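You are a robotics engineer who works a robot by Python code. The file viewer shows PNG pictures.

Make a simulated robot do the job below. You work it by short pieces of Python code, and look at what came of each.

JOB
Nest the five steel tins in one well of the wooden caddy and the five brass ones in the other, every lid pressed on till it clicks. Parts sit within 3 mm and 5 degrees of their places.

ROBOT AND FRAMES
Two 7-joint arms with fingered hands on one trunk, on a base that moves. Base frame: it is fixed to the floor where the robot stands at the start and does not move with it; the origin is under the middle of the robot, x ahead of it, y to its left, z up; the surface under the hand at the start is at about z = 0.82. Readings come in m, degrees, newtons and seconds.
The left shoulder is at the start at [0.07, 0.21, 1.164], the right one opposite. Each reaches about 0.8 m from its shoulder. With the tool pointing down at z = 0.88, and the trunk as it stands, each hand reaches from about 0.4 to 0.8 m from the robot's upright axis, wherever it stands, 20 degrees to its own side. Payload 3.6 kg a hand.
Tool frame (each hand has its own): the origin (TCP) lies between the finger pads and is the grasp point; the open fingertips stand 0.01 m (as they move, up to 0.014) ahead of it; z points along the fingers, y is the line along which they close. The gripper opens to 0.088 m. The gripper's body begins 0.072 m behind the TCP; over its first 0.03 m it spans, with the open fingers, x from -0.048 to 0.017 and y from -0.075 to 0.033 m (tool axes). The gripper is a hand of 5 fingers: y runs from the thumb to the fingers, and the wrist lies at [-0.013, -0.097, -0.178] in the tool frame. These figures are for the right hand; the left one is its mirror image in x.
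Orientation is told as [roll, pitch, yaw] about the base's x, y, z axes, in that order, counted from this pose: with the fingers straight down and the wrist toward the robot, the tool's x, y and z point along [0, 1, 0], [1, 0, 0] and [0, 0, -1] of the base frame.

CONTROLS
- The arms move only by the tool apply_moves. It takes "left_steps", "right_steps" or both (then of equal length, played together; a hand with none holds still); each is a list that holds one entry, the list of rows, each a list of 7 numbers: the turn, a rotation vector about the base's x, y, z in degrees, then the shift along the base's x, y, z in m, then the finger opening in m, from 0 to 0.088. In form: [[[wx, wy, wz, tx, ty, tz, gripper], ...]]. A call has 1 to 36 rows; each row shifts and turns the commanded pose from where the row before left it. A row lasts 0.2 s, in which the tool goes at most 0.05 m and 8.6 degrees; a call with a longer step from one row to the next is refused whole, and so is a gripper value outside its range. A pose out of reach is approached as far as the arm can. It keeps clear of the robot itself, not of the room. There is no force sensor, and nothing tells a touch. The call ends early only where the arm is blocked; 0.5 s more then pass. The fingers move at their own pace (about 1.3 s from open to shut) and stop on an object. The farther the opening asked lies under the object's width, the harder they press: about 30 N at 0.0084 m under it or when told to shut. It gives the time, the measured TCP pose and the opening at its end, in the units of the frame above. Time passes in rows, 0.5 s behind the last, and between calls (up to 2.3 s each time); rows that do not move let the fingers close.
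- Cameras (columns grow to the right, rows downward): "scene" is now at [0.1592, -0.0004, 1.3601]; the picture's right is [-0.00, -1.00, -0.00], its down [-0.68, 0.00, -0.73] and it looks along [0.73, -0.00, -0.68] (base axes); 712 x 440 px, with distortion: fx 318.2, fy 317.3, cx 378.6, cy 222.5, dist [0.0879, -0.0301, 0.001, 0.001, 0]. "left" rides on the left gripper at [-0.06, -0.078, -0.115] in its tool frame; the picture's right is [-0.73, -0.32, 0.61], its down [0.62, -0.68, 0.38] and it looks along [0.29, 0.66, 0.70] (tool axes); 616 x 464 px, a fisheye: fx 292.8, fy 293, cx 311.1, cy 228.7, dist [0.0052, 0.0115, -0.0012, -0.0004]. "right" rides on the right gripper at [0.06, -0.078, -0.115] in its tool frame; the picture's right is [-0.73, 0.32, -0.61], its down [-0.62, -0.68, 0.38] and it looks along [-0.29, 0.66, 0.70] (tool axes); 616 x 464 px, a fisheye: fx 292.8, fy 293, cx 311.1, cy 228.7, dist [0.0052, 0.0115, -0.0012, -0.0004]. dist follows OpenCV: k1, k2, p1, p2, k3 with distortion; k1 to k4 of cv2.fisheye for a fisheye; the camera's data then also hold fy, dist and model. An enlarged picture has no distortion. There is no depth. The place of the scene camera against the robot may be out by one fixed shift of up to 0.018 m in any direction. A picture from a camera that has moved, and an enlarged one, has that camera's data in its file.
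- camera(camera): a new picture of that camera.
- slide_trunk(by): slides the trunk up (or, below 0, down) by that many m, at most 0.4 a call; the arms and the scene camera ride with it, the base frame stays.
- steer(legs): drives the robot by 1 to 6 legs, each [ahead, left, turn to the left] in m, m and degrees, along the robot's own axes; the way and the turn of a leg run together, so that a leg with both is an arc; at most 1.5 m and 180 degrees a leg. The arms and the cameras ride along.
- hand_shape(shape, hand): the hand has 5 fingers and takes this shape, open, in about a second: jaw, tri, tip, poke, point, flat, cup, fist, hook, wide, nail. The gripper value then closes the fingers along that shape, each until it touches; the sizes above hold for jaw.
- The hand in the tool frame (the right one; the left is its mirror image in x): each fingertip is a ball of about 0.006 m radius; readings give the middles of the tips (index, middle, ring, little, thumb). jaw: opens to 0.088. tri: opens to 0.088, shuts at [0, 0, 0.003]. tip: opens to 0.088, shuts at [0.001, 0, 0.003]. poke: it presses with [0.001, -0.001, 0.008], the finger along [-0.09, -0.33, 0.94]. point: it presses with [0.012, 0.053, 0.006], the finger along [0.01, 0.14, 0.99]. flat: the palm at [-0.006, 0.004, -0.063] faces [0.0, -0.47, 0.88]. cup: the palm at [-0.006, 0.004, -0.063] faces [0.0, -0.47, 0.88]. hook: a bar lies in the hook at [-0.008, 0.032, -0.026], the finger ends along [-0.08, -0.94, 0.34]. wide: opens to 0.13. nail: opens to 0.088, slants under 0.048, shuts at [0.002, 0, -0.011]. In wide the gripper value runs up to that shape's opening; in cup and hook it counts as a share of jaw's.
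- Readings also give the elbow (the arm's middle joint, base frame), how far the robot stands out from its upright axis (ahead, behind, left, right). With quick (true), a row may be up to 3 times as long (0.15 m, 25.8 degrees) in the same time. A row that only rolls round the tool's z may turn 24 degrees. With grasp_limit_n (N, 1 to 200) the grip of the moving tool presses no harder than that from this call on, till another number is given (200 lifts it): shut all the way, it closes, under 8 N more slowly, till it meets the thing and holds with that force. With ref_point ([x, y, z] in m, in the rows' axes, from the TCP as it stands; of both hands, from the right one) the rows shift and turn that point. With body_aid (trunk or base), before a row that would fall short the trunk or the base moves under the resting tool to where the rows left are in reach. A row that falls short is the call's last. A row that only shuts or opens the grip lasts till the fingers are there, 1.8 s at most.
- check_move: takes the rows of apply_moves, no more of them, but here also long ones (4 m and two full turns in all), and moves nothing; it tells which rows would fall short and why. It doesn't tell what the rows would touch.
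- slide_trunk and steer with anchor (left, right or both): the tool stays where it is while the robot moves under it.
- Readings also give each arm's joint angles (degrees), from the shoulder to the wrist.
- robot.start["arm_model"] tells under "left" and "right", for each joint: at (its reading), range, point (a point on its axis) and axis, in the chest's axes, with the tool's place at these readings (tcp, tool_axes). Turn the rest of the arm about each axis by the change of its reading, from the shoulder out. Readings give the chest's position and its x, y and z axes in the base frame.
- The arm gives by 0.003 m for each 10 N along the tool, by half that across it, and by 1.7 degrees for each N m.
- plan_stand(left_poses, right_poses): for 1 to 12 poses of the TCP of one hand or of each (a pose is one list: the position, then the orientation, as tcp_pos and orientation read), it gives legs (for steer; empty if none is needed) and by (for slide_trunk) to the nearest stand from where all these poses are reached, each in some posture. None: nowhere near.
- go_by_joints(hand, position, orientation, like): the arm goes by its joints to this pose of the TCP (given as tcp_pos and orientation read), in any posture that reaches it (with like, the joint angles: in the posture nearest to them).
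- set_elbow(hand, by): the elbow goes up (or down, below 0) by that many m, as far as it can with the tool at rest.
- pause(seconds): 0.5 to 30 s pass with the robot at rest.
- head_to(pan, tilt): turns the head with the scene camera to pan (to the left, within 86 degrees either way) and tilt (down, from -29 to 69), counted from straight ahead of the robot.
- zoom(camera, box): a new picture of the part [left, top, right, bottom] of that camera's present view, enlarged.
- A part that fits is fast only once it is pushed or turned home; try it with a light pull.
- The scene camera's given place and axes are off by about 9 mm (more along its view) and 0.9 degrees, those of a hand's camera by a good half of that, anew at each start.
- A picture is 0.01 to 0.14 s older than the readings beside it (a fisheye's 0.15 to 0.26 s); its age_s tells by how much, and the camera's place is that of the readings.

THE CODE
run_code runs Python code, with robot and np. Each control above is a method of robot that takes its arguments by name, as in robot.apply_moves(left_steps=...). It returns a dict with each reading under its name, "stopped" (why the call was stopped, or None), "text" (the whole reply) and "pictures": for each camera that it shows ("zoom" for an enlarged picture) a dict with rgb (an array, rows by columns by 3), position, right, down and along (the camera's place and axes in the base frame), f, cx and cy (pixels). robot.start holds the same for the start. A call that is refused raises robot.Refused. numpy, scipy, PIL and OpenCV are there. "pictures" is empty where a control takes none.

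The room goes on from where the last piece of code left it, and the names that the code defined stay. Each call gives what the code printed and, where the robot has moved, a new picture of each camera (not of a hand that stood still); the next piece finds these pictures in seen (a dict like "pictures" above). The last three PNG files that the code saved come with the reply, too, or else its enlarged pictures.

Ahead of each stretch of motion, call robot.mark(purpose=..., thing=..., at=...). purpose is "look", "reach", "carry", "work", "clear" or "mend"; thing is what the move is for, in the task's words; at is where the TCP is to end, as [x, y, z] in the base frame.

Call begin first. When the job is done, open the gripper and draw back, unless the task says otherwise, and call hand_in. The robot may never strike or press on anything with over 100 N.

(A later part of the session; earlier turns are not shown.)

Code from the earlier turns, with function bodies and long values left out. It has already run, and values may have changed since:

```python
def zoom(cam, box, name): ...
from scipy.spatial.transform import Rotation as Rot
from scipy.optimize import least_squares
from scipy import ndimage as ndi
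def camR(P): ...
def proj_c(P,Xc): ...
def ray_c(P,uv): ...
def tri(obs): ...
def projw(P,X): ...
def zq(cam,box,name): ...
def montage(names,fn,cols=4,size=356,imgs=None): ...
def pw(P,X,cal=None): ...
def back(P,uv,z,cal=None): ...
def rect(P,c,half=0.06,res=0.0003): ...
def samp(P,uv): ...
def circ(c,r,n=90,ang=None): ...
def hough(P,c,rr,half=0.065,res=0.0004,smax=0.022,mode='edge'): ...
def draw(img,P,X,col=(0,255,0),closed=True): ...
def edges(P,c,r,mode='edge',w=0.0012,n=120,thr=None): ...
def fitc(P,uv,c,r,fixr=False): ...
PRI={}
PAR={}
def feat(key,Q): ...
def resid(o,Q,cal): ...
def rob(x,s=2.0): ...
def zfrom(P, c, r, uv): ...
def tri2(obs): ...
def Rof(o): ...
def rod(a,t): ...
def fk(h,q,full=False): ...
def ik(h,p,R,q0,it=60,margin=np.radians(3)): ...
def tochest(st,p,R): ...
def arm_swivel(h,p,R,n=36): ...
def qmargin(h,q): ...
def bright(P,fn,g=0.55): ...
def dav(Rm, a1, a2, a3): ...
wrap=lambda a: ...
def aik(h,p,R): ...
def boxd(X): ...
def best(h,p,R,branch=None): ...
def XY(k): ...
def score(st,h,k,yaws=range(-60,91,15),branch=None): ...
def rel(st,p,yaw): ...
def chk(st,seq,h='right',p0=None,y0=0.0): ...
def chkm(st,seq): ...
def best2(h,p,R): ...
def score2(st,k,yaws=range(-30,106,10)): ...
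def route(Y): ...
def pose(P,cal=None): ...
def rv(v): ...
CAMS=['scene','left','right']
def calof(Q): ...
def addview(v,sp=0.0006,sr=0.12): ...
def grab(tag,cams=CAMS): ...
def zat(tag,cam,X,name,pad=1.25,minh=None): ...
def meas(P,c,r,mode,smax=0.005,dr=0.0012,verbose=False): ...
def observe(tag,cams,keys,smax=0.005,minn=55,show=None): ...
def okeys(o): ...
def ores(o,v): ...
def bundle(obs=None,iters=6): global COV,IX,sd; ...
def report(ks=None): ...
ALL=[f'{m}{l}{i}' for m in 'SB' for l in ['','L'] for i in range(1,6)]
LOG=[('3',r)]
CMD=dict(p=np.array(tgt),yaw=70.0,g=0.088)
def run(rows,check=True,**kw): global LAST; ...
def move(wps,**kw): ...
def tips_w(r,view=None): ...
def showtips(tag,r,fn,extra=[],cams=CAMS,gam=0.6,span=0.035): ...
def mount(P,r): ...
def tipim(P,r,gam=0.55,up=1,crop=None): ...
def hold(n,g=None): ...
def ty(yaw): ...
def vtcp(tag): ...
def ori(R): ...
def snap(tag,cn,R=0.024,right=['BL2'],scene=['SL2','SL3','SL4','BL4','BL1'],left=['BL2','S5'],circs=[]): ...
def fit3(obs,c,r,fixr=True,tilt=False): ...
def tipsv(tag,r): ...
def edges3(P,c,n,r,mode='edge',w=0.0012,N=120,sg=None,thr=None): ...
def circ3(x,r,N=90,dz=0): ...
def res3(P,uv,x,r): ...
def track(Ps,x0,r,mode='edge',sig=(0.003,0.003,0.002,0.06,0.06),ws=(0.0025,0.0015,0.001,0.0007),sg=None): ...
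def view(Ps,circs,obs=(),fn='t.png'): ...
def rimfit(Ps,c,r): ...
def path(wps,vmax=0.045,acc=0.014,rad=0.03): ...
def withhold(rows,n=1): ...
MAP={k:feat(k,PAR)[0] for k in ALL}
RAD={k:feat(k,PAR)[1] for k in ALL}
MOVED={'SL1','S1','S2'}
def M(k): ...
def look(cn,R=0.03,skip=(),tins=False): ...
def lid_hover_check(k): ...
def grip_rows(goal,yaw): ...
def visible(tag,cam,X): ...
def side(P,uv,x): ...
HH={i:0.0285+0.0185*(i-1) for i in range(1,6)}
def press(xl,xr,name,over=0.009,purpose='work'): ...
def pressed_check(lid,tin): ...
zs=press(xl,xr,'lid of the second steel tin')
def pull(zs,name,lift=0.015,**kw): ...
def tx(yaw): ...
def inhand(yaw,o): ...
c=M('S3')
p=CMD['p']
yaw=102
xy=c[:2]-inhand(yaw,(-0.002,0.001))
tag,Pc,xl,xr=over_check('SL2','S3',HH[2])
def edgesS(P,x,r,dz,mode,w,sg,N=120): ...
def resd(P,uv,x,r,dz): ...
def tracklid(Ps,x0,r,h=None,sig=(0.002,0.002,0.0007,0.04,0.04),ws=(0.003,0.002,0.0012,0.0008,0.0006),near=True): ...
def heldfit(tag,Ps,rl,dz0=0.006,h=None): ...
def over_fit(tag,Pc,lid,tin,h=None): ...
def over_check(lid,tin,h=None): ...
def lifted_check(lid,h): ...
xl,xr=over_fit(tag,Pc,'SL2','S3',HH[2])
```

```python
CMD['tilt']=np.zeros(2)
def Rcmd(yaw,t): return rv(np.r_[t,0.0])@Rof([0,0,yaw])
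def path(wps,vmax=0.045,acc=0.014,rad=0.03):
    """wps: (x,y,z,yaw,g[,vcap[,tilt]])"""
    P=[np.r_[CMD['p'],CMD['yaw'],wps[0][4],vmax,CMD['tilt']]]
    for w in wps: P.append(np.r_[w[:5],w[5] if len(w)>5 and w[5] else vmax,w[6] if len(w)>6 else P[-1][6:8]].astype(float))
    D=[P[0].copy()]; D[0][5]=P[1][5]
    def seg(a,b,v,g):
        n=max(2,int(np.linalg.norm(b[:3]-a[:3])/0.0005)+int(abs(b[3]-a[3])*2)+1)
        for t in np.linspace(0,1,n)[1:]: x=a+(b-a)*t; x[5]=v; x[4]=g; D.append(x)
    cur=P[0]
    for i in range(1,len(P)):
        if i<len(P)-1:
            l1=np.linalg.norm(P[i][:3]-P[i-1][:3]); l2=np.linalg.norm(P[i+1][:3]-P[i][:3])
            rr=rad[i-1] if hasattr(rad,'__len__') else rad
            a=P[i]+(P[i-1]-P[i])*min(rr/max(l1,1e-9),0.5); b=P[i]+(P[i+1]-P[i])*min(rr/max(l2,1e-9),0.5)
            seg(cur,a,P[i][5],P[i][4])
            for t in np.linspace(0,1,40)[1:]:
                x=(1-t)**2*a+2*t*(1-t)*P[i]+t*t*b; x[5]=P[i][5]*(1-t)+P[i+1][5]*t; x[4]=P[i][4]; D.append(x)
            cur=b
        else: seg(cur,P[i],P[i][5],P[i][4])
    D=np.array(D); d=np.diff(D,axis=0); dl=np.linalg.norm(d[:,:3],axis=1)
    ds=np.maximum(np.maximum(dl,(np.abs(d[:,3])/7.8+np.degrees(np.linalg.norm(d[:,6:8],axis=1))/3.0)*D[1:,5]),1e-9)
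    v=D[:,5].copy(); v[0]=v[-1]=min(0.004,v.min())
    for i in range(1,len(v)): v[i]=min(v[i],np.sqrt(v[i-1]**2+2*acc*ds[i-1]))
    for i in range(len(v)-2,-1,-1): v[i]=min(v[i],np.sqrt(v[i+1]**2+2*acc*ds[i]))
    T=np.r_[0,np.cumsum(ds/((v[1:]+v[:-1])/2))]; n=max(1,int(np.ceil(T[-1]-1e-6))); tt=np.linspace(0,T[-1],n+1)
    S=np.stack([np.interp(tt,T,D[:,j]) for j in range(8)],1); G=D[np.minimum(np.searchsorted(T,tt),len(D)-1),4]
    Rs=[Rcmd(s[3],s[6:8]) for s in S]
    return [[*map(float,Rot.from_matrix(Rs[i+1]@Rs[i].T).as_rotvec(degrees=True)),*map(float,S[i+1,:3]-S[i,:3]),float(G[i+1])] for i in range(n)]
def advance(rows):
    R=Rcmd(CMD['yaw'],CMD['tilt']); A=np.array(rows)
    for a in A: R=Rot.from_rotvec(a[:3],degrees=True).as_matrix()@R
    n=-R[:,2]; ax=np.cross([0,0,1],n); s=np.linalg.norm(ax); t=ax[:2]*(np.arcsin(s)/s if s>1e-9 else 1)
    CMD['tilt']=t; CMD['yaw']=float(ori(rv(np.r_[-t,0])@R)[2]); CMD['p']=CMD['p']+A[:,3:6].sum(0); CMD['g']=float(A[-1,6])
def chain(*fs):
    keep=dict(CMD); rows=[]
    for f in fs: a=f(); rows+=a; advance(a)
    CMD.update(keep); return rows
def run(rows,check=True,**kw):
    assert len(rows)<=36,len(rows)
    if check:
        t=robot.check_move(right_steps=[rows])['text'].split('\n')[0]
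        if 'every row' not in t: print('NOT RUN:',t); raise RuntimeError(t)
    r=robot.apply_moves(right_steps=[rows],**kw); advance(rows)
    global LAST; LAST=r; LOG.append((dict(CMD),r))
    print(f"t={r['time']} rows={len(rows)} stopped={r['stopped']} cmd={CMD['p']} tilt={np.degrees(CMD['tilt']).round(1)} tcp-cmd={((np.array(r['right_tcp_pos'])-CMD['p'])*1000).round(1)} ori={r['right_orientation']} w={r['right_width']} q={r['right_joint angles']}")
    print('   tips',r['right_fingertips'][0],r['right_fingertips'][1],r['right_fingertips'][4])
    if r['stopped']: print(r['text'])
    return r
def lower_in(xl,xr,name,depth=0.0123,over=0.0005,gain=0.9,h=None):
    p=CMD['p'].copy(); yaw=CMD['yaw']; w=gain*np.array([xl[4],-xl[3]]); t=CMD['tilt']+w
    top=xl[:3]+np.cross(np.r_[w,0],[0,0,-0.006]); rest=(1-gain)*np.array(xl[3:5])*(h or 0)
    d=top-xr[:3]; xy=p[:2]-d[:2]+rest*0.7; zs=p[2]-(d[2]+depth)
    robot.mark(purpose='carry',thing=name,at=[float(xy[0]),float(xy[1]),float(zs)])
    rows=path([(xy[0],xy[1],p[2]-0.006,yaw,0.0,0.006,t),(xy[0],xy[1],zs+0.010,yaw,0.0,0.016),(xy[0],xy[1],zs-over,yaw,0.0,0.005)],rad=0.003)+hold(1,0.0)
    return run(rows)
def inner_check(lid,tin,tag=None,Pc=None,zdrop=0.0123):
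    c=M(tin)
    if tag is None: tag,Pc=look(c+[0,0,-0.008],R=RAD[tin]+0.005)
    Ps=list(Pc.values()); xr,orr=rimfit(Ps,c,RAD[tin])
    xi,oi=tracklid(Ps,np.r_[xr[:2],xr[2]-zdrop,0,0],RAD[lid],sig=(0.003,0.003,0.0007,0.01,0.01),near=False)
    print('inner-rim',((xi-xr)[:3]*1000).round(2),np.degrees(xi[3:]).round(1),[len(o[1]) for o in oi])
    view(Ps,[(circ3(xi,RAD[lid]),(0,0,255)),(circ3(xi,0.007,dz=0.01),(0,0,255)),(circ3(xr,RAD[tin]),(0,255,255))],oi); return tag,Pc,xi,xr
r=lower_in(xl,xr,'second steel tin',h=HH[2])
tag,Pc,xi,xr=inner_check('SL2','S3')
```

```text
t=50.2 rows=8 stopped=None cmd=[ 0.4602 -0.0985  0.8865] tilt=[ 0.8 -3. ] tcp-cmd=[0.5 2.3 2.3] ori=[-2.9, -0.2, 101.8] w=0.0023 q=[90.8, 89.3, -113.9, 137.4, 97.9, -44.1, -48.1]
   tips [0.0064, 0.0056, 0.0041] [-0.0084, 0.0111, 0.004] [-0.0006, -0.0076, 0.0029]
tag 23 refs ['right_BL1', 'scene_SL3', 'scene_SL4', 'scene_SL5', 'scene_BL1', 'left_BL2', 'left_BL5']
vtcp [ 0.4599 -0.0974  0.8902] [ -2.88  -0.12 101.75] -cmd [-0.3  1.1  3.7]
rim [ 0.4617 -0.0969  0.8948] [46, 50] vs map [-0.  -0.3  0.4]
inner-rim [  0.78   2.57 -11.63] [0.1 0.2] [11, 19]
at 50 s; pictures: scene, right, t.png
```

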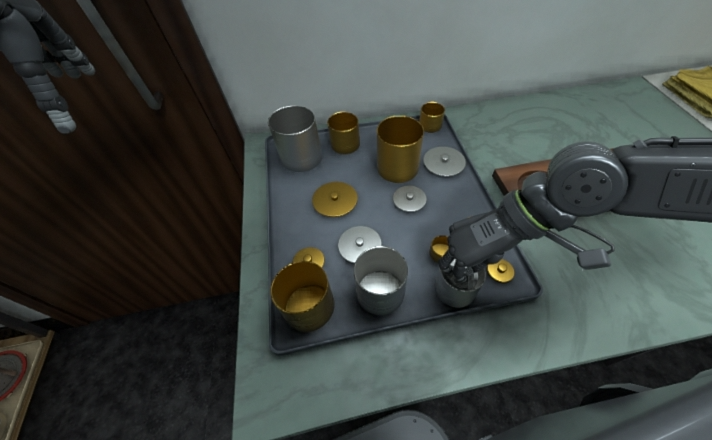

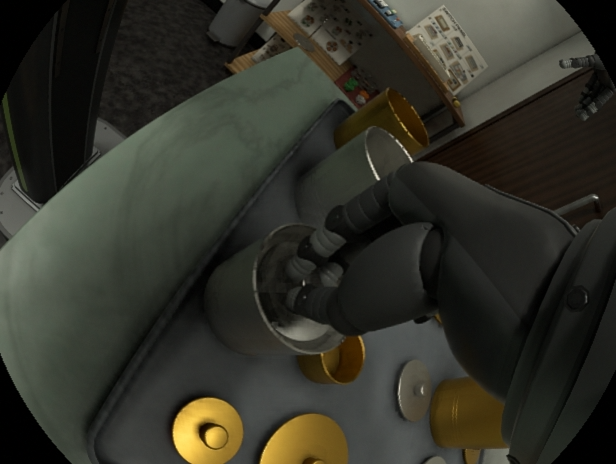

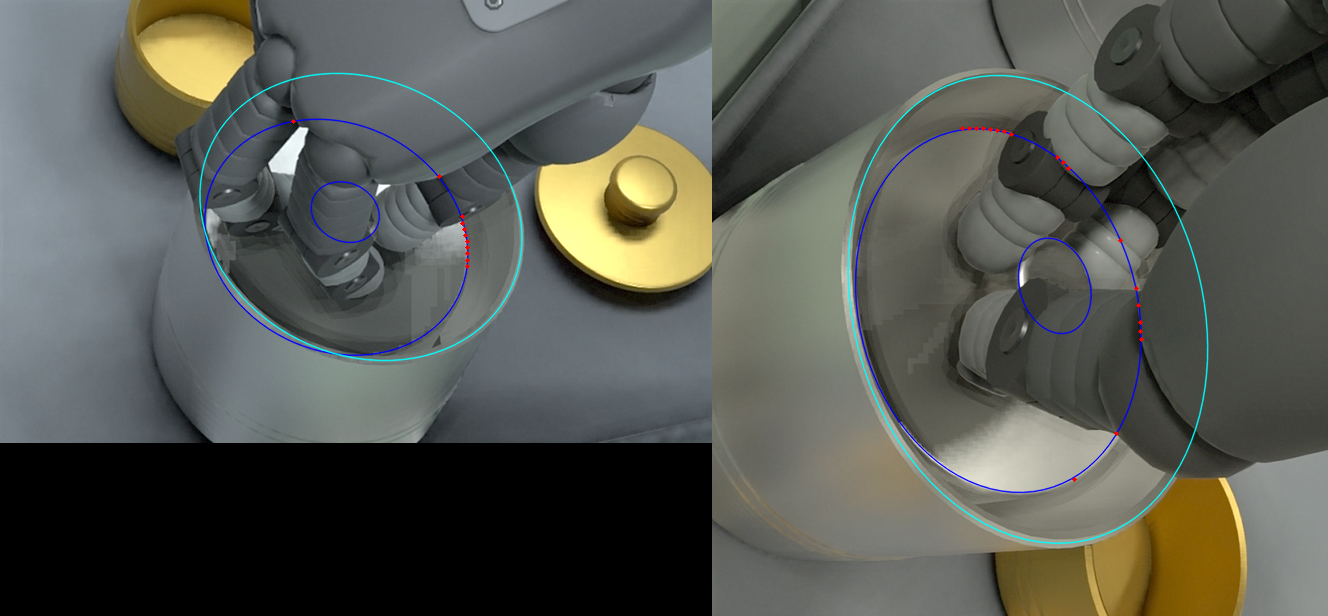

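```python
def nudge(xi,xr,name,up=0.004,net=0.001):
    p=CMD['p'].copy(); d=(xi-xr)[:2]; yaw=CMD['yaw']; q=p[:2]-d
    robot.mark(purpose='carry',thing=name,at=[float(q[0]),float(q[1]),float(p[2]+net)])
    rows=[[0.,0,0,0,0,up,0.],[0.,0,0,float(-d[0]),float(-d[1]),0,0.],[0.,0,0,0,0,0,0.],[0.,0,0,0,0,net-up,0.]]+hold(1,0.0)
    return run(rows)
r=nudge(xi,xr,'second steel tin')
tag,Pc,xi,xr=inner_check('SL2','S3')
```

```text
t=52.0 rows=5 stopped=None cmd=[ 0.4594 -0.101   0.8875] tilt=[ 0.8 -3. ] tcp-cmd=[-0.8 -0.9  0.2] ori=[-3.0, 0.0, 101.7] w=0.0023 q=[90.6, 90.2, -113.6, 137.5, 98.3, -44.4, -49.1]
   tips [0.0064, 0.0056, 0.0041] [-0.0098, 0.0108, 0.0031] [-0.0006, -0.0076, 0.0029]
tag 24 refs ['right_BL1', 'scene_SL3', 'scene_SL4', 'scene_SL5', 'scene_BL1', 'left_BL2', 'left_BL5']
vtcp [ 0.459  -0.101   0.8887] [ -2.85  -0.08 101.78] -cmd [-0.4  0.   1.2]
rim [ 0.4618 -0.0968  0.8949] [40, 49] vs map [-0.  0.  1.]
inner-rim [ -0.03  -1.04 -12.52] [-0.1 -0.1] [13, 22]
at 52 s; pictures: scene, right, t.png
```

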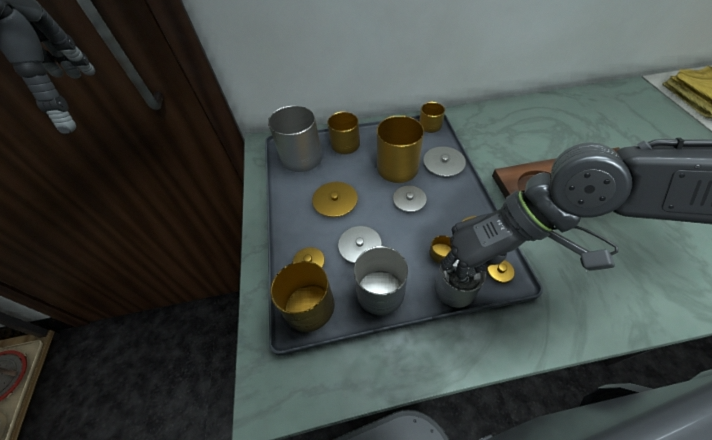

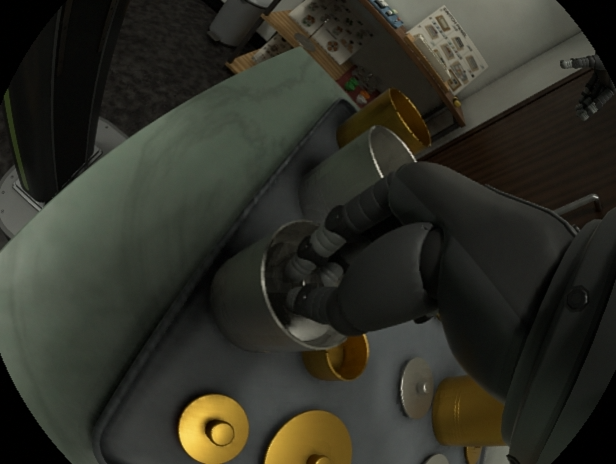

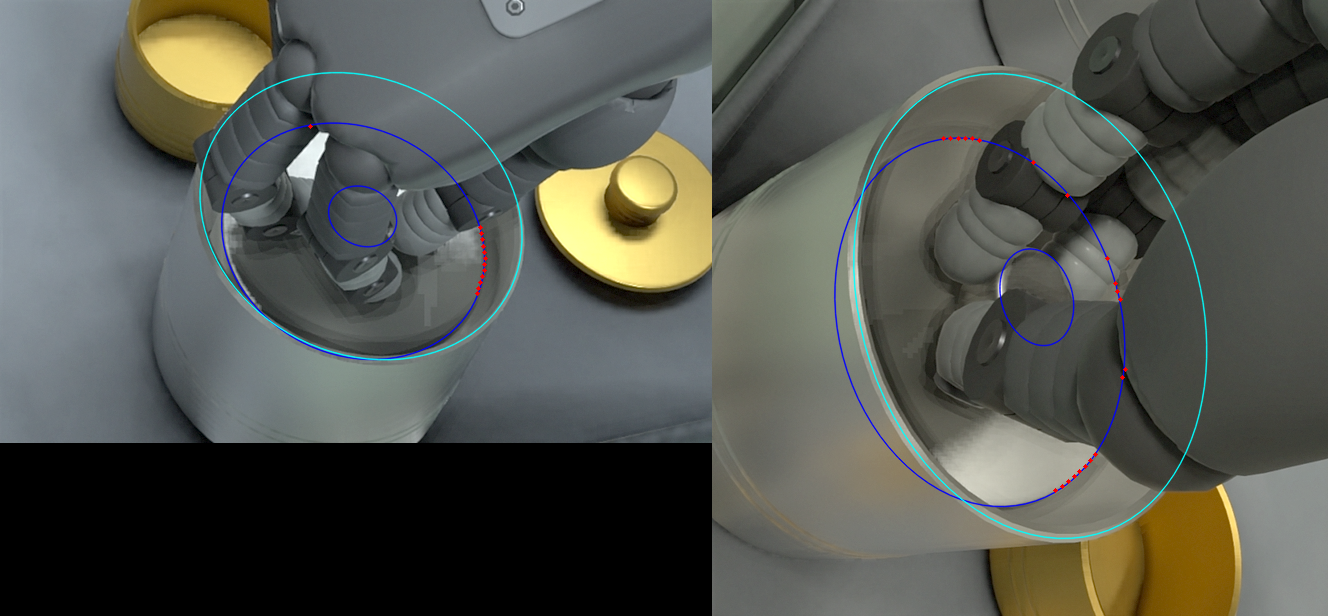

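```python
def release(name,g=0.016,up=0.036,pre=0.0005,sh=(0,0)):
    p=CMD['p'].copy(); yaw=CMD['yaw']
    robot.mark(purpose='clear',thing=name,at=[float(p[0]),float(p[1]),float(p[2]+up)])
    rows=chain(lambda:[[0.,0,0,0,0,pre,0.0]] if pre else hold(1,0.0)[:0]+hold(1,0.0),lambda:hold(1,g)+hold(1,g),
      lambda:path([(p[0]+sh[0],p[1]+sh[1],p[2]+0.012,yaw,g,0.007),(p[0]+sh[0],p[1]+sh[1],p[2]+up,yaw,g,0.02,(0,0))],rad=0.003),lambda:hold(1,g))
    return run(rows)
r=release('second steel tin')
tag,Pc,xi,xr=inner_check('SL2','S3')
```

```text
t=54.7 rows=8 stopped=None cmd=[ 0.4594 -0.101   0.9235] tilt=[ 0. -0.] tcp-cmd=[-0.8 -0.5 -0.5] ori=[0.1, -0.2, 101.8] w=0.0153 q=[93.8, 90.9, -108.6, 138.0, 105.5, -51.8, -47.2]
   tips [0.0078, 0.0141, 0.0038] [-0.0082, 0.0132, 0.0034] [0.0006, -0.0138, 0.0027]
tag 25 refs ['right_BL1', 'scene_SL3', 'scene_SL4', 'scene_SL5', 'scene_BL1', 'left_BL2', 'left_BL5']
vtcp [ 0.4577 -0.1006  0.9227] [  0.05  -0.15 101.78] -cmd [-1.7  0.5 -0.8]
rim [ 0.462  -0.0969  0.895 ] [50, 67] vs map [ 0.1 -0.1  1.1]
inner-rim [ -0.12  -1.94 -12.84] [-0.2  0.1] [36, 43]
at 55 s; pictures: scene, right, t.png
```

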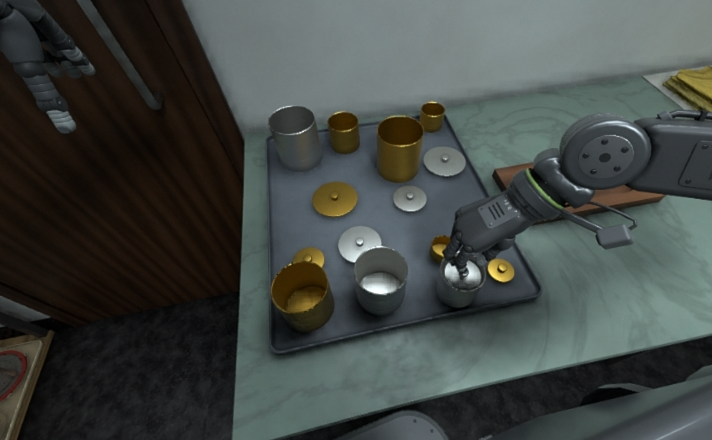

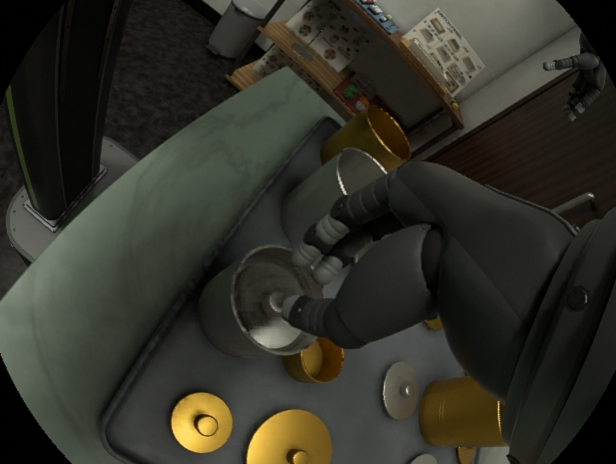

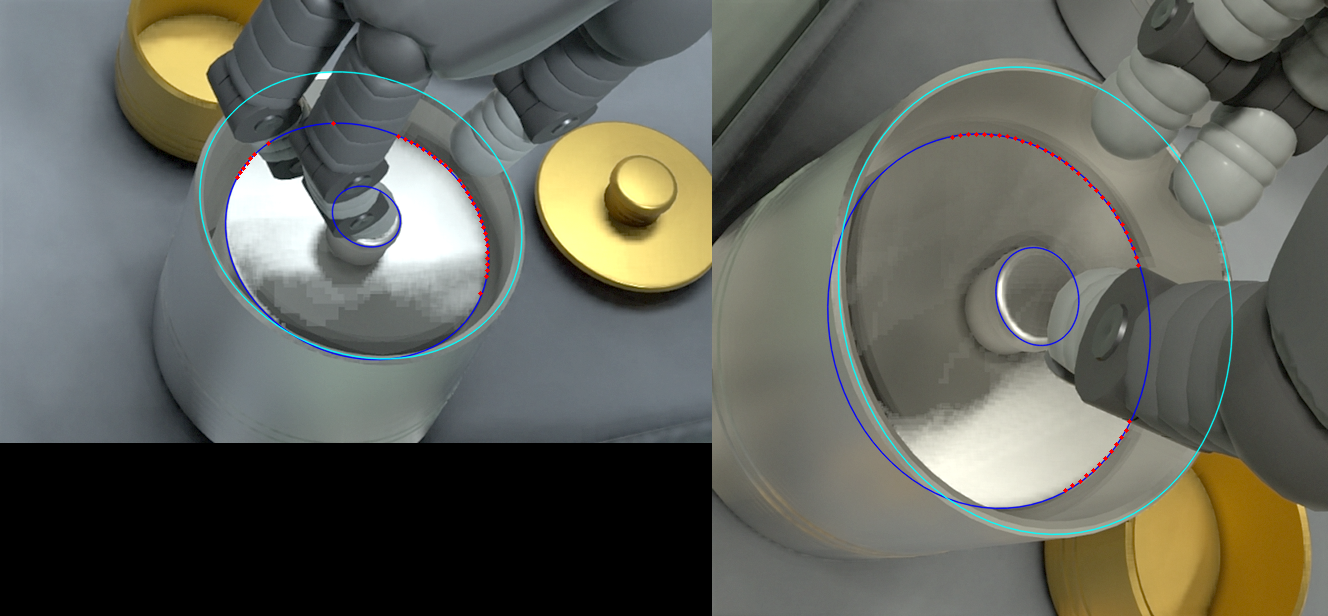

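```python
def boxpts(lo,hi,s=0.008):
    g=[np.linspace(a,b,max(2,int(abs(b-a)/s)+1)) for a,b in zip(lo,hi)]; return np.stack(np.meshgrid(*g),-1).reshape(-1,3)
HAND=np.vstack([boxpts((-0.048,-0.075,-0.109),(0.02,0.035,-0.068)),boxpts((-0.044,-0.016,-0.068),(-0.012,0.033,-0.036)),boxpts((-0.016,0.008,-0.068),(0.018,0.036,-0.01)),
  boxpts((-0.014,0.0,-0.01),(0.014,0.026,0.009)),boxpts((-0.009,-0.036,-0.028),(0.009,-0.005,0.009)),boxpts((-0.014,-0.057,-0.068),(0.014,-0.02,-0.028)),boxpts((0.042,-0.098,-0.14),(0.08,-0.06,-0.10))])
GONE={'S1','S2','SL1','SL2'}; MAP['S3']=np.r_[xr[:2],0.8946]; MOVED.add('S3')
NW=np.array([np.cos(np.radians(10.1)),np.sin(np.radians(10.1))]); WALL=float(np.mean([NW@[0.9517,-0.1392],NW@[0.8568,0.3201],NW@[0.9073,0.0393],NW@[0.9523,-0.2155]])); print(WALL,[NW@p for p in [[0.9517,-0.1392],[0.8568,0.3201],[0.9073,0.0393],[0.9523,-0.2155]]])
def clearance(rows,ignore=(),held=None):
    keep=dict(CMD); best={}
    for a in rows:
        for half in (0,1):
            advance([[x/2 for x in a[:6]]+[a[6]]]); R=Rcmd(CMD['yaw'],CMD['tilt']); X=HAND
            if held: X=np.vstack([X]+[circ([0,0,z],held[0],24) for z in np.linspace(0.006,0.006+held[1],5)])
            X=X@R.T+CMD['p']
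            for k in ALL:
                if k in GONE or k in ignore: continue
                c=M(k); lid=k[1]=='L'; dr=np.linalg.norm(X[:,:2]-c[:2],axis=1)-RAD[k]-0.001; dz=X[:,2]-c[2]+0.002
                d=np.where((dr<0)&(dz<0),np.maximum(dr,dz),np.hypot(np.maximum(dr,0),np.maximum(dz,0))).min()
                if lid: d=min(d,np.hypot(np.maximum(dr+RAD[k]-0.007,0),np.maximum(dz-0.01,0)).min())
                best[k]=min(best.get(k,9),d)
            best['wall']=min(best.get('wall',9),(0.901-X[:,:2]@NW).min())
    CMD.update(keep); print('clear mm',[(k,round(float(v)*1000)) for k,v in sorted(best.items(),key=lambda a:a[1])[:4]]); return min(best.values())
def safe(rows,ignore=(),held=None,lim=0.005,**kw):
    assert clearance(rows,ignore,held)>lim,'too close'; return run(rows,**kw)
c=M('SL3'); yaw=18; xy=c[:2]+0.001*ty(yaw)
rows=withhold(path([(0.52,-0.085,0.935,80,0.024),(xy[0],xy[1],0.915,yaw,0.024),(xy[0],xy[1],0.863,yaw,0.024,0.018)],rad=0.025,vmax=0.04),2)
clearance(chain(lambda:rows,lambda:path([(xy[0],xy[1],0.843,yaw,0.024)])),['SL3']); print(len(rows))
robot.mark(purpose='reach',thing='lid of the third steel tin',at=[float(xy[0]),float(xy[1]),0.844])
r=safe(rows,['SL3'])
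goal=lid_hover_check('SL3')
```

```text
0.9030200845192159 [np.float64(0.9125406281096667), np.float64(0.8996572136241424), np.float64(0.9001316475262214), np.float64(0.8997508488168328)]
clear mm [('B5', 11), ('S3', 22), ('S4', 54), ('SL5', 55)]
17
clear mm [('B5', 11), ('S3', 22), ('S4', 55), ('B1', 60)]
t=58.2 rows=17 stopped=None cmd=[ 0.6572 -0.0373  0.863 ] tilt=[ 0. -0.] tcp-cmd=[1.5 0.1 0.5] ori=[0.0, -0.2, 17.9] w=0.0234 q=[85.6, 58.9, -108.4, 115.6, 39.5, -56.4, 76.6]
   tips [0.0066, 0.0177, 0.0037] [-0.0083, 0.018, 0.0021] [0.0004, -0.019, 0.002]
tag 26 refs ['right_SL3', 'scene_SL3', 'scene_SL4', 'scene_BL1', 'scene_BL4', 'left_BL2', 'left_BL5']
vtcp [ 0.658  -0.0375  0.8638] [ 0.11 -0.04 18.  ] -cmd [ 0.8 -0.2  0.8]
lid [ 0.6561 -0.0374  0.8372] [82, 99] vs map [-0.2  0.1  0.2] in tool [ 0.6 -1.8 26.5]
goal [ 0.6563 -0.0369  0.8422]
at 58 s; pictures: scene, right, t.png
```

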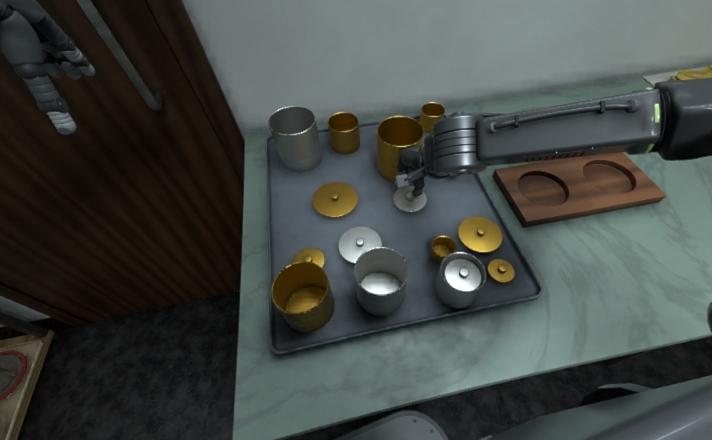

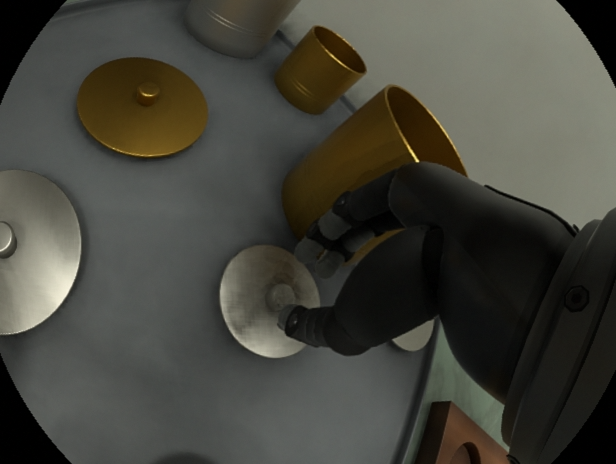

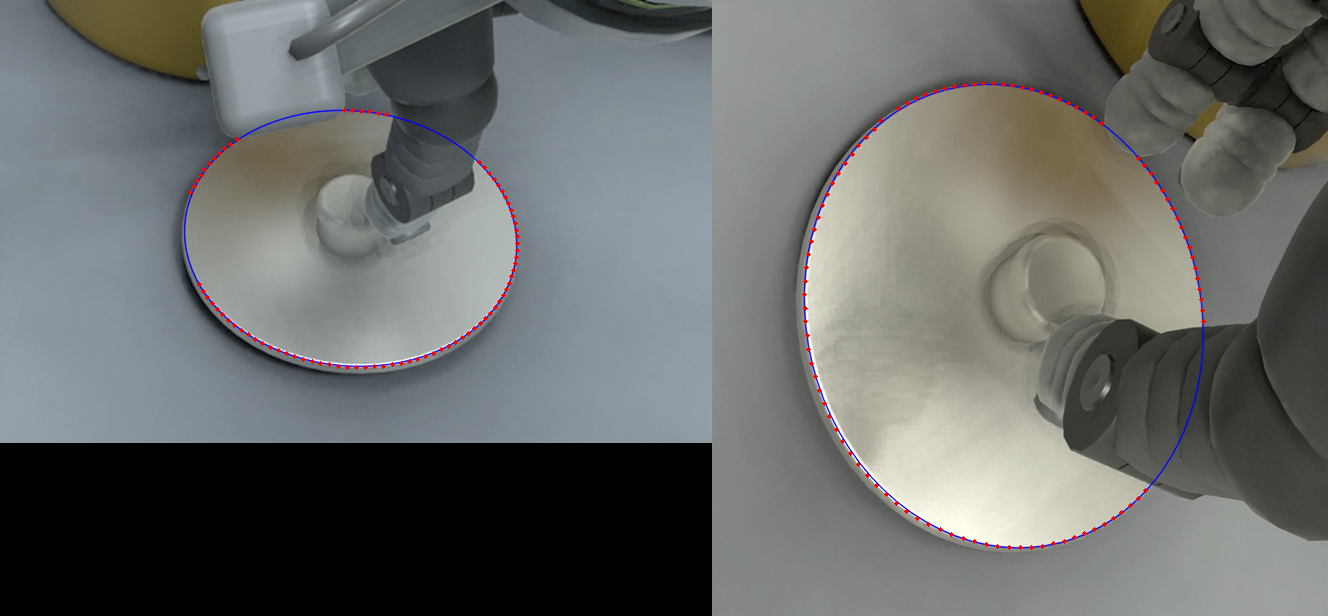

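```python
report(['S3','S4','S5','B1','B2','B3','B4','B5'])
for c_ in CAMS:
    for j in range(6): PRI[f'{c_}{j}']=(PAR[f'{c_}{j}'],1e-5)
PRI['zL']=(PAR['zL'],1e-5); ZL=PAR['zL']; DZ0=0.8435-ZL; print(ZL,DZ0)
MAP['S3'][2]=PAR['S3z']
def do_grip(k,goal,force=12):
    yaw=CMD['yaw']; g=goal.copy(); g[:2]-=0.0008*tx(yaw)
    r=run(grip_rows(g,yaw),grasp_limit_n=force); c=M(k); MOVED.add(k); MAP[k]=c; GONE.add(k)
    tag,Pc=look(c,R=RAD[k]+0.005); Ps=list(Pc.values()); xl,ol=heldfit(tag,Ps,RAD[k],DZ0); view(Ps,[(circ3(xl,RAD[k]),(0,0,255))]); return xl
goal[2]=0.8428
xl=do_grip('SL3',goal)
```

```text
S3 [ 0.4618 -0.0968  0.8938] 66.1 sd [0.4, 0.4, 2.0]
S4 [0.4585 0.0285 0.9126] 77.4 sd [0.4, 0.4, 2.0]
S5 [0.7881 0.1946 0.9313] 89.6 sd [0.5, 0.5, 2.0]
B1 [ 0.5292 -0.0838  0.8581] 39.9 sd [0.4, 0.4, 2.0]
B2 [ 0.8912 -0.1088  0.8753] 53.6 sd [0.6, 0.5, 2.0]
B3 [0.8297 0.0977 0.894 ] 65.6 sd [0.5, 0.5, 2.0]
B4 [0.4369 0.1443 0.9127] 77.9 sd [0.5, 0.5, 2.0]
B5 [ 0.7492 -0.0197  0.9311] 89.6 sd [0.5, 0.4, 2.0]
scene [ 0.42 -0.4  -0.25] [-5.3 -1.4  5.4] sd [0.05 0.06 0.06 0.61 1.24 1.67]
left [-0.4   0.54  0.23] [-4.8  5.7  2.7] sd [0.05 0.06 0.05 1.27 0.91 1.44]
right [ 0.1  -0.3  -0.42] [ 3.6 -1.1  1.4] sd [0.05 0.05 0.05 1.23 0.8  1.41]
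worst [(0.46, '0_right_BLa'), (0.28, '0_left_Be'), (0.27, '3_right_S5'), (0.26, '0_scene_Sb'), (0.25, '2_right_B5'), (0.25, '0_scene_Sd')]
0.8369817354445823 0.006518264555417708
t=60.7 rows=6 stopped=None cmd=[ 0.6565 -0.0376  0.8428] tilt=[ 0. -0.] tcp-cmd=[-0.8  1.6 -0.2] ori=[0.1, -0.2, 17.9] w=0.0083 q=[82.7, 58.1, -108.7, 114.1, 36.3, -55.0, 78.3]
   tips [0.0074, 0.0097, 0.0034] [-0.0072, 0.0087, 0.0028] [-0.0001, -0.0113, 0.002]
tag 27 refs ['scene_SL4', 'scene_BL1', 'scene_BL4', 'left_BL2', 'left_BL5']
vtcp [ 0.6563 -0.0387  0.8427] [ 0.21 -0.05 17.87] -cmd [-0.2 -1.  -0.1]
lid [ 0.6572 -0.0378  0.8358] tilt [0.91 1.03] [35, 17, 9, 15] in tool [0.54 1.15 6.91]
at 61 s; pictures: scene, right, t.png
```

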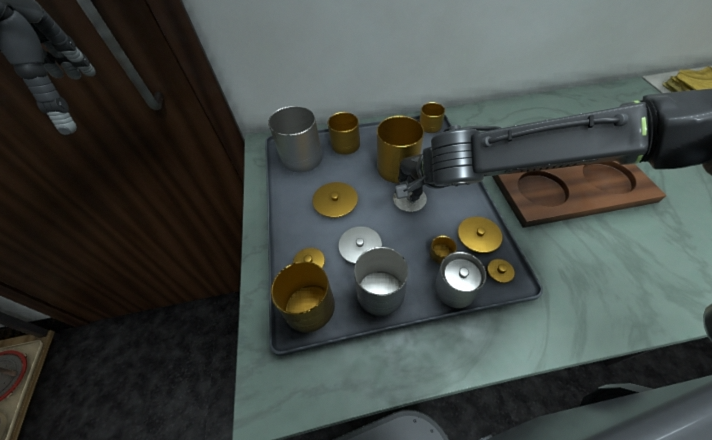

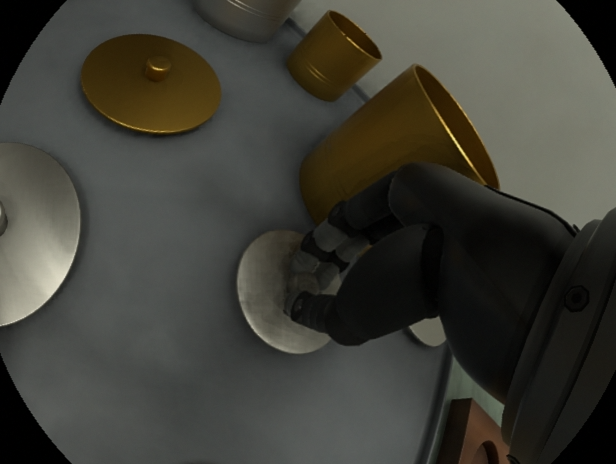

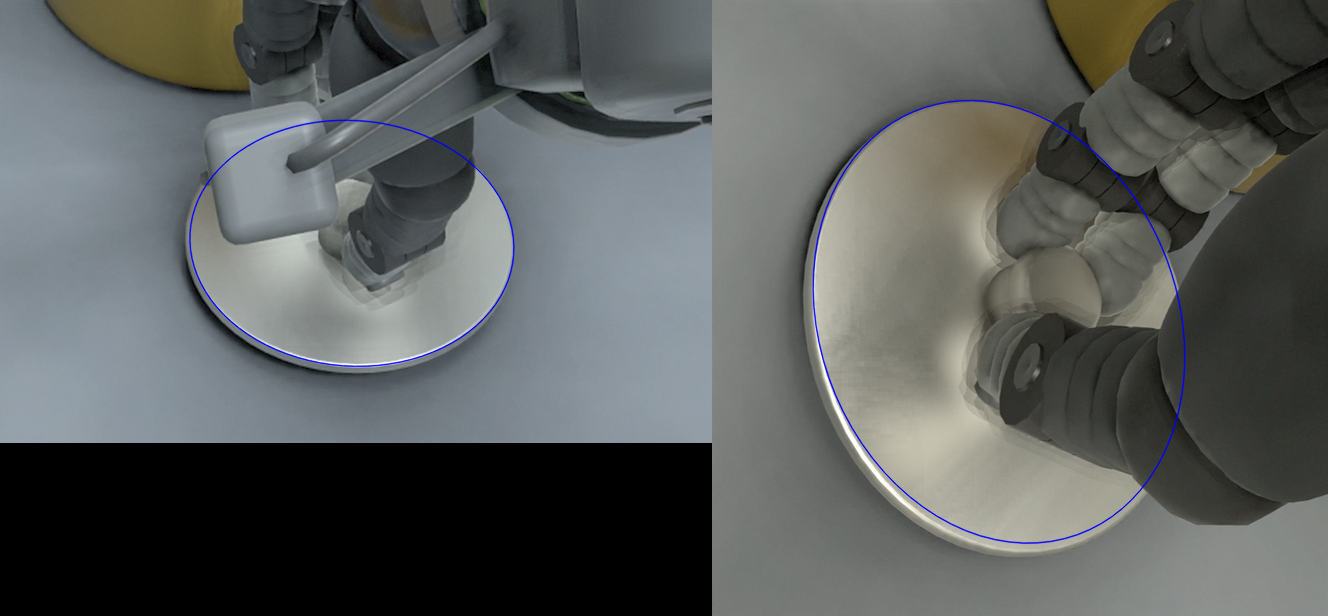

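```python
c=M('S3'); p=CMD['p']; yaw=102; xy=c[:2]-inhand(yaw,(-0.0005,0.0))
zh=c[2]+0.002+DZ0+0.013
robot.mark(purpose='carry',thing='lid of the third steel tin',at=[float(xy[0]),float(xy[1]),float(zh-0.013)])
rows=withhold(path([(p[0]-0.005,p[1],0.89,18,0.0,0.02),(0.60,-0.055,0.925,40,0.0),(xy[0],xy[1],0.925,yaw,0.0),(xy[0],xy[1],zh,yaw,0,0.01)],rad=[0.025,0.03,0.008],vmax=0.035),2)
r=safe(rows,['S3'],held=(RAD['SL3'],0.006))
tag,Pc,xl,xr=over_check('SL3','S3')
```

```text
clear mm [('B5', 13), ('S4', 48), ('B1', 49), ('SL5', 55)]
t=64.3 rows=17 stopped=None cmd=[ 0.4615 -0.097   0.9154] tilt=[ 0. -0.] tcp-cmd=[-0.5  0.2  0.6] ori=[-0.1, -0.2, 102.0] w=0.0074 q=[90.1, 89.2, -106.7, 137.0, 104.4, -50.2, -47.2]
   tips [0.0082, 0.0076, 0.0022] [-0.0072, 0.0087, 0.0028] [-0.0001, -0.0113, 0.002]
tag 28 refs ['right_BL1', 'scene_SL4', 'scene_SL5', 'scene_BL1', 'left_BL2', 'left_BL5']
vtcp [ 0.4617 -0.0965  0.916 ] [  0.05  -0.04 101.93] -cmd [0.3 0.6 0.7]
lid [ 0.4608 -0.0963  0.9102] tilt [-0.28 -2.37] [38, 19, 38, 22] in tool [0.83 0.36 5.77]
rim [ 0.4625 -0.0963  0.8939] [38, 41] vs map [0.6 0.6 0.1]
lid-rim [-1.69  0.05 16.33]
at 64 s; pictures: scene, right, t.png
```

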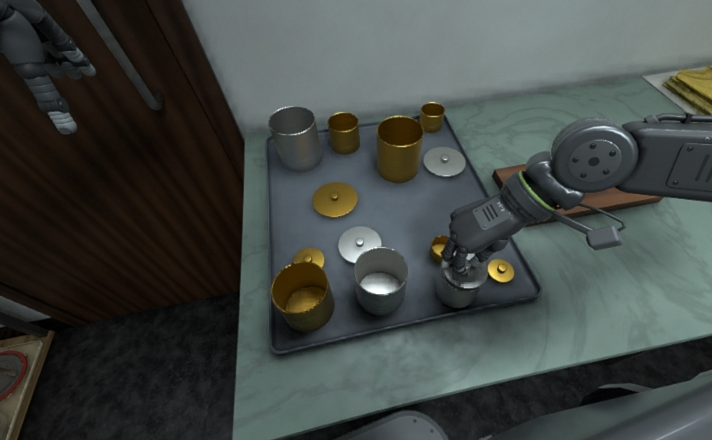

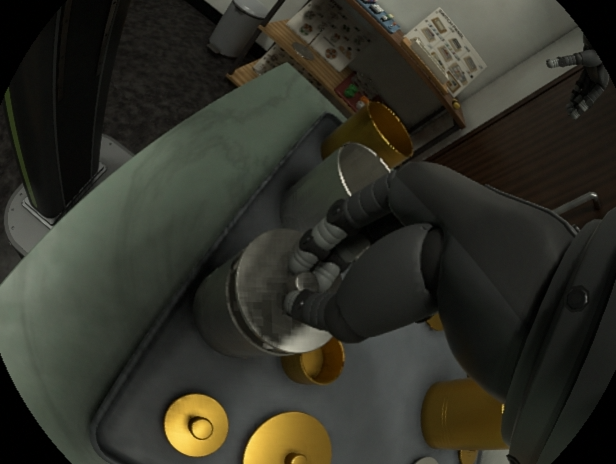

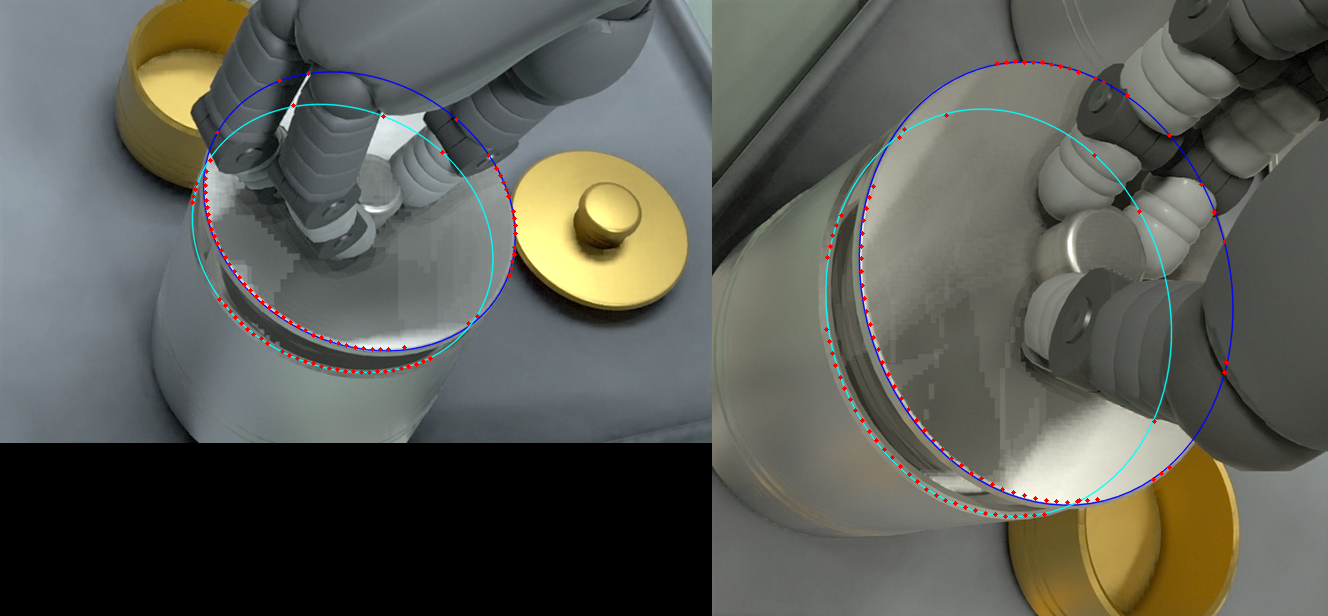

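```python
def press(xl,xr,name,over=0.009,purpose='work',gain=0.7):
    w=gain*np.array([xl[4],-xl[3]]) if np.degrees(np.hypot(*xl[3:5]))>1.2 else np.zeros(2); t=CMD['tilt']+w
    d=xl[:3]+np.cross(np.r_[w,0],[0,0,-0.006])-xr[:3]; p=CMD['p']; xy=p[:2]-d[:2]; zs=p[2]-(d[2]-0.002); yaw=CMD['yaw']
    robot.mark(purpose=purpose,thing=name,at=[float(xy[0]),float(xy[1]),float(zs)])
    rows=path([(xy[0],xy[1],p[2]-0.003,yaw,0.0,0.004,t),(xy[0],xy[1],zs-over,yaw,0.0,0.005)],rad=0.001)+hold(1,0.0)
    r=run(rows); print('seat z',zs); return zs
def pressed_check(lid,tin):
    c=M(tin); tag,Pc=look(c+[0,0,-0.008],R=RAD[lid]+0.004); Ps=list(Pc.values())
    xl,ol=heldfit(tag,Ps,RAD[lid],0.006); print('lid-rim',((xl[:3]-c)*1000).round(2)); view(Ps,[]); return tag,Pc,xl
xr[:3]=0.7*M('S3')+0.3*xr[:3]
zs=press(xl,xr,'lid of the third steel tin')
tag,Pc,xl=pressed_check('SL3','S3')
```

```text
t=65.9 rows=6 stopped=None cmd=[ 0.4628 -0.0973  0.892 ] tilt=[-1.7  0.2] tcp-cmd=[-1.4  1.2  8.7] ori=[0.4, 1.7, 102.1] w=0.0086 q=[88.1, 86.9, -107.5, 135.8, 101.1, -49.2, -45.4]
   tips [0.0082, 0.0066, 0.0031] [-0.0083, 0.007, 0.002] [-0.0002, -0.0114, 0.002]
seat z 0.9009732630032159
tag 29 refs ['right_BL1', 'scene_SL4', 'scene_SL5', 'scene_BL1', 'left_BL2', 'left_BL5']
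vtcp [ 0.4614 -0.0959  0.9018] [  0.51   1.61 101.91] -cmd [-1.4  1.4  9.8]
lid [ 0.4611 -0.0969  0.8966] tilt [ 0.69 -0.37] [36, 17, 40, 15] in tool [ 0.37 -0.82  5.23]
lid-rim [-0.81 -0.01  2.75]
at 66 s; pictures: scene, right, t.png
```

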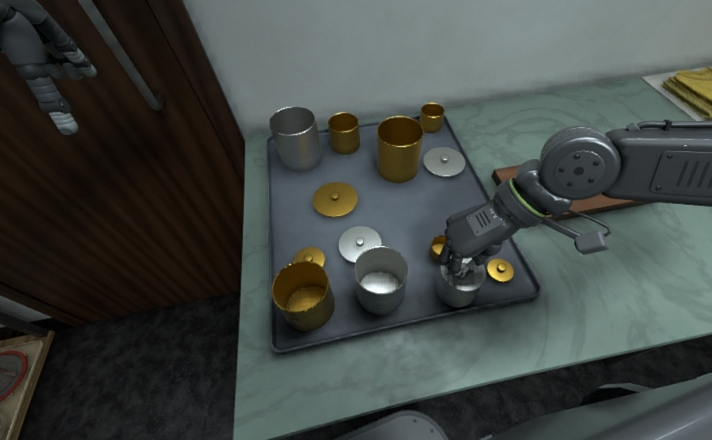

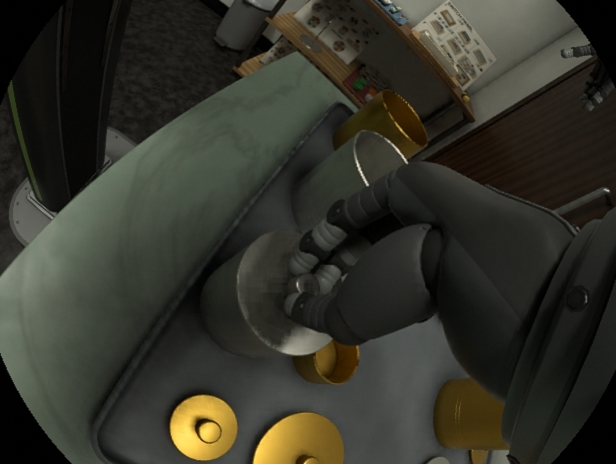

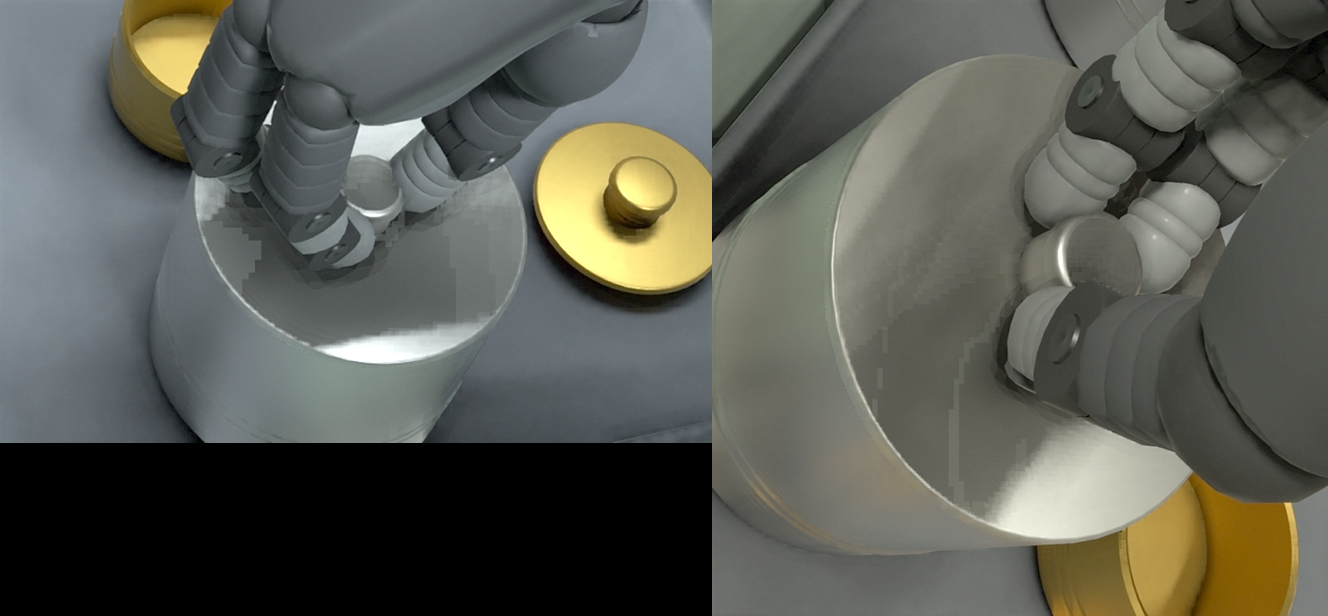

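```python
HH={1:0.0285,2:0.0468,3:0.0652,4:0.0837,5:0.1022}
r=pull(zs,'lid of the third steel tin')
tag,Pc,xl=lifted_check('SL3',HH[3])
```

```text
t=67.1 rows=5 stopped=None cmd=[ 0.4628 -0.0973  0.916 ] tilt=[-1.7  0.2] tcp-cmd=[-0.3  0.1  0.2] ori=[0.5, 1.6, 102.1] w=0.0077 q=[89.5, 88.2, -105.1, 137.0, 103.2, -51.8, -44.8]
   tips [0.0086, 0.0082, 0.0025] [-0.0077, 0.0081, 0.0029] [-0.0005, -0.0119, 0.0019]
tag 30 refs ['right_BL1', 'scene_SL4', 'scene_SL5', 'scene_BL1', 'left_BL2', 'left_BL5']
vtcp [ 0.4629 -0.0971  0.9165] [  0.51   1.58 101.86] -cmd [0.1 0.2 0.5]
lid [ 0.4624 -0.0973  0.9109] tilt [ 0.13 -0.65] [37, 17, 49, 39, 18, 15] in tool [0.5  0.06 5.57]
at 67 s; pictures: scene, right, t.png
```

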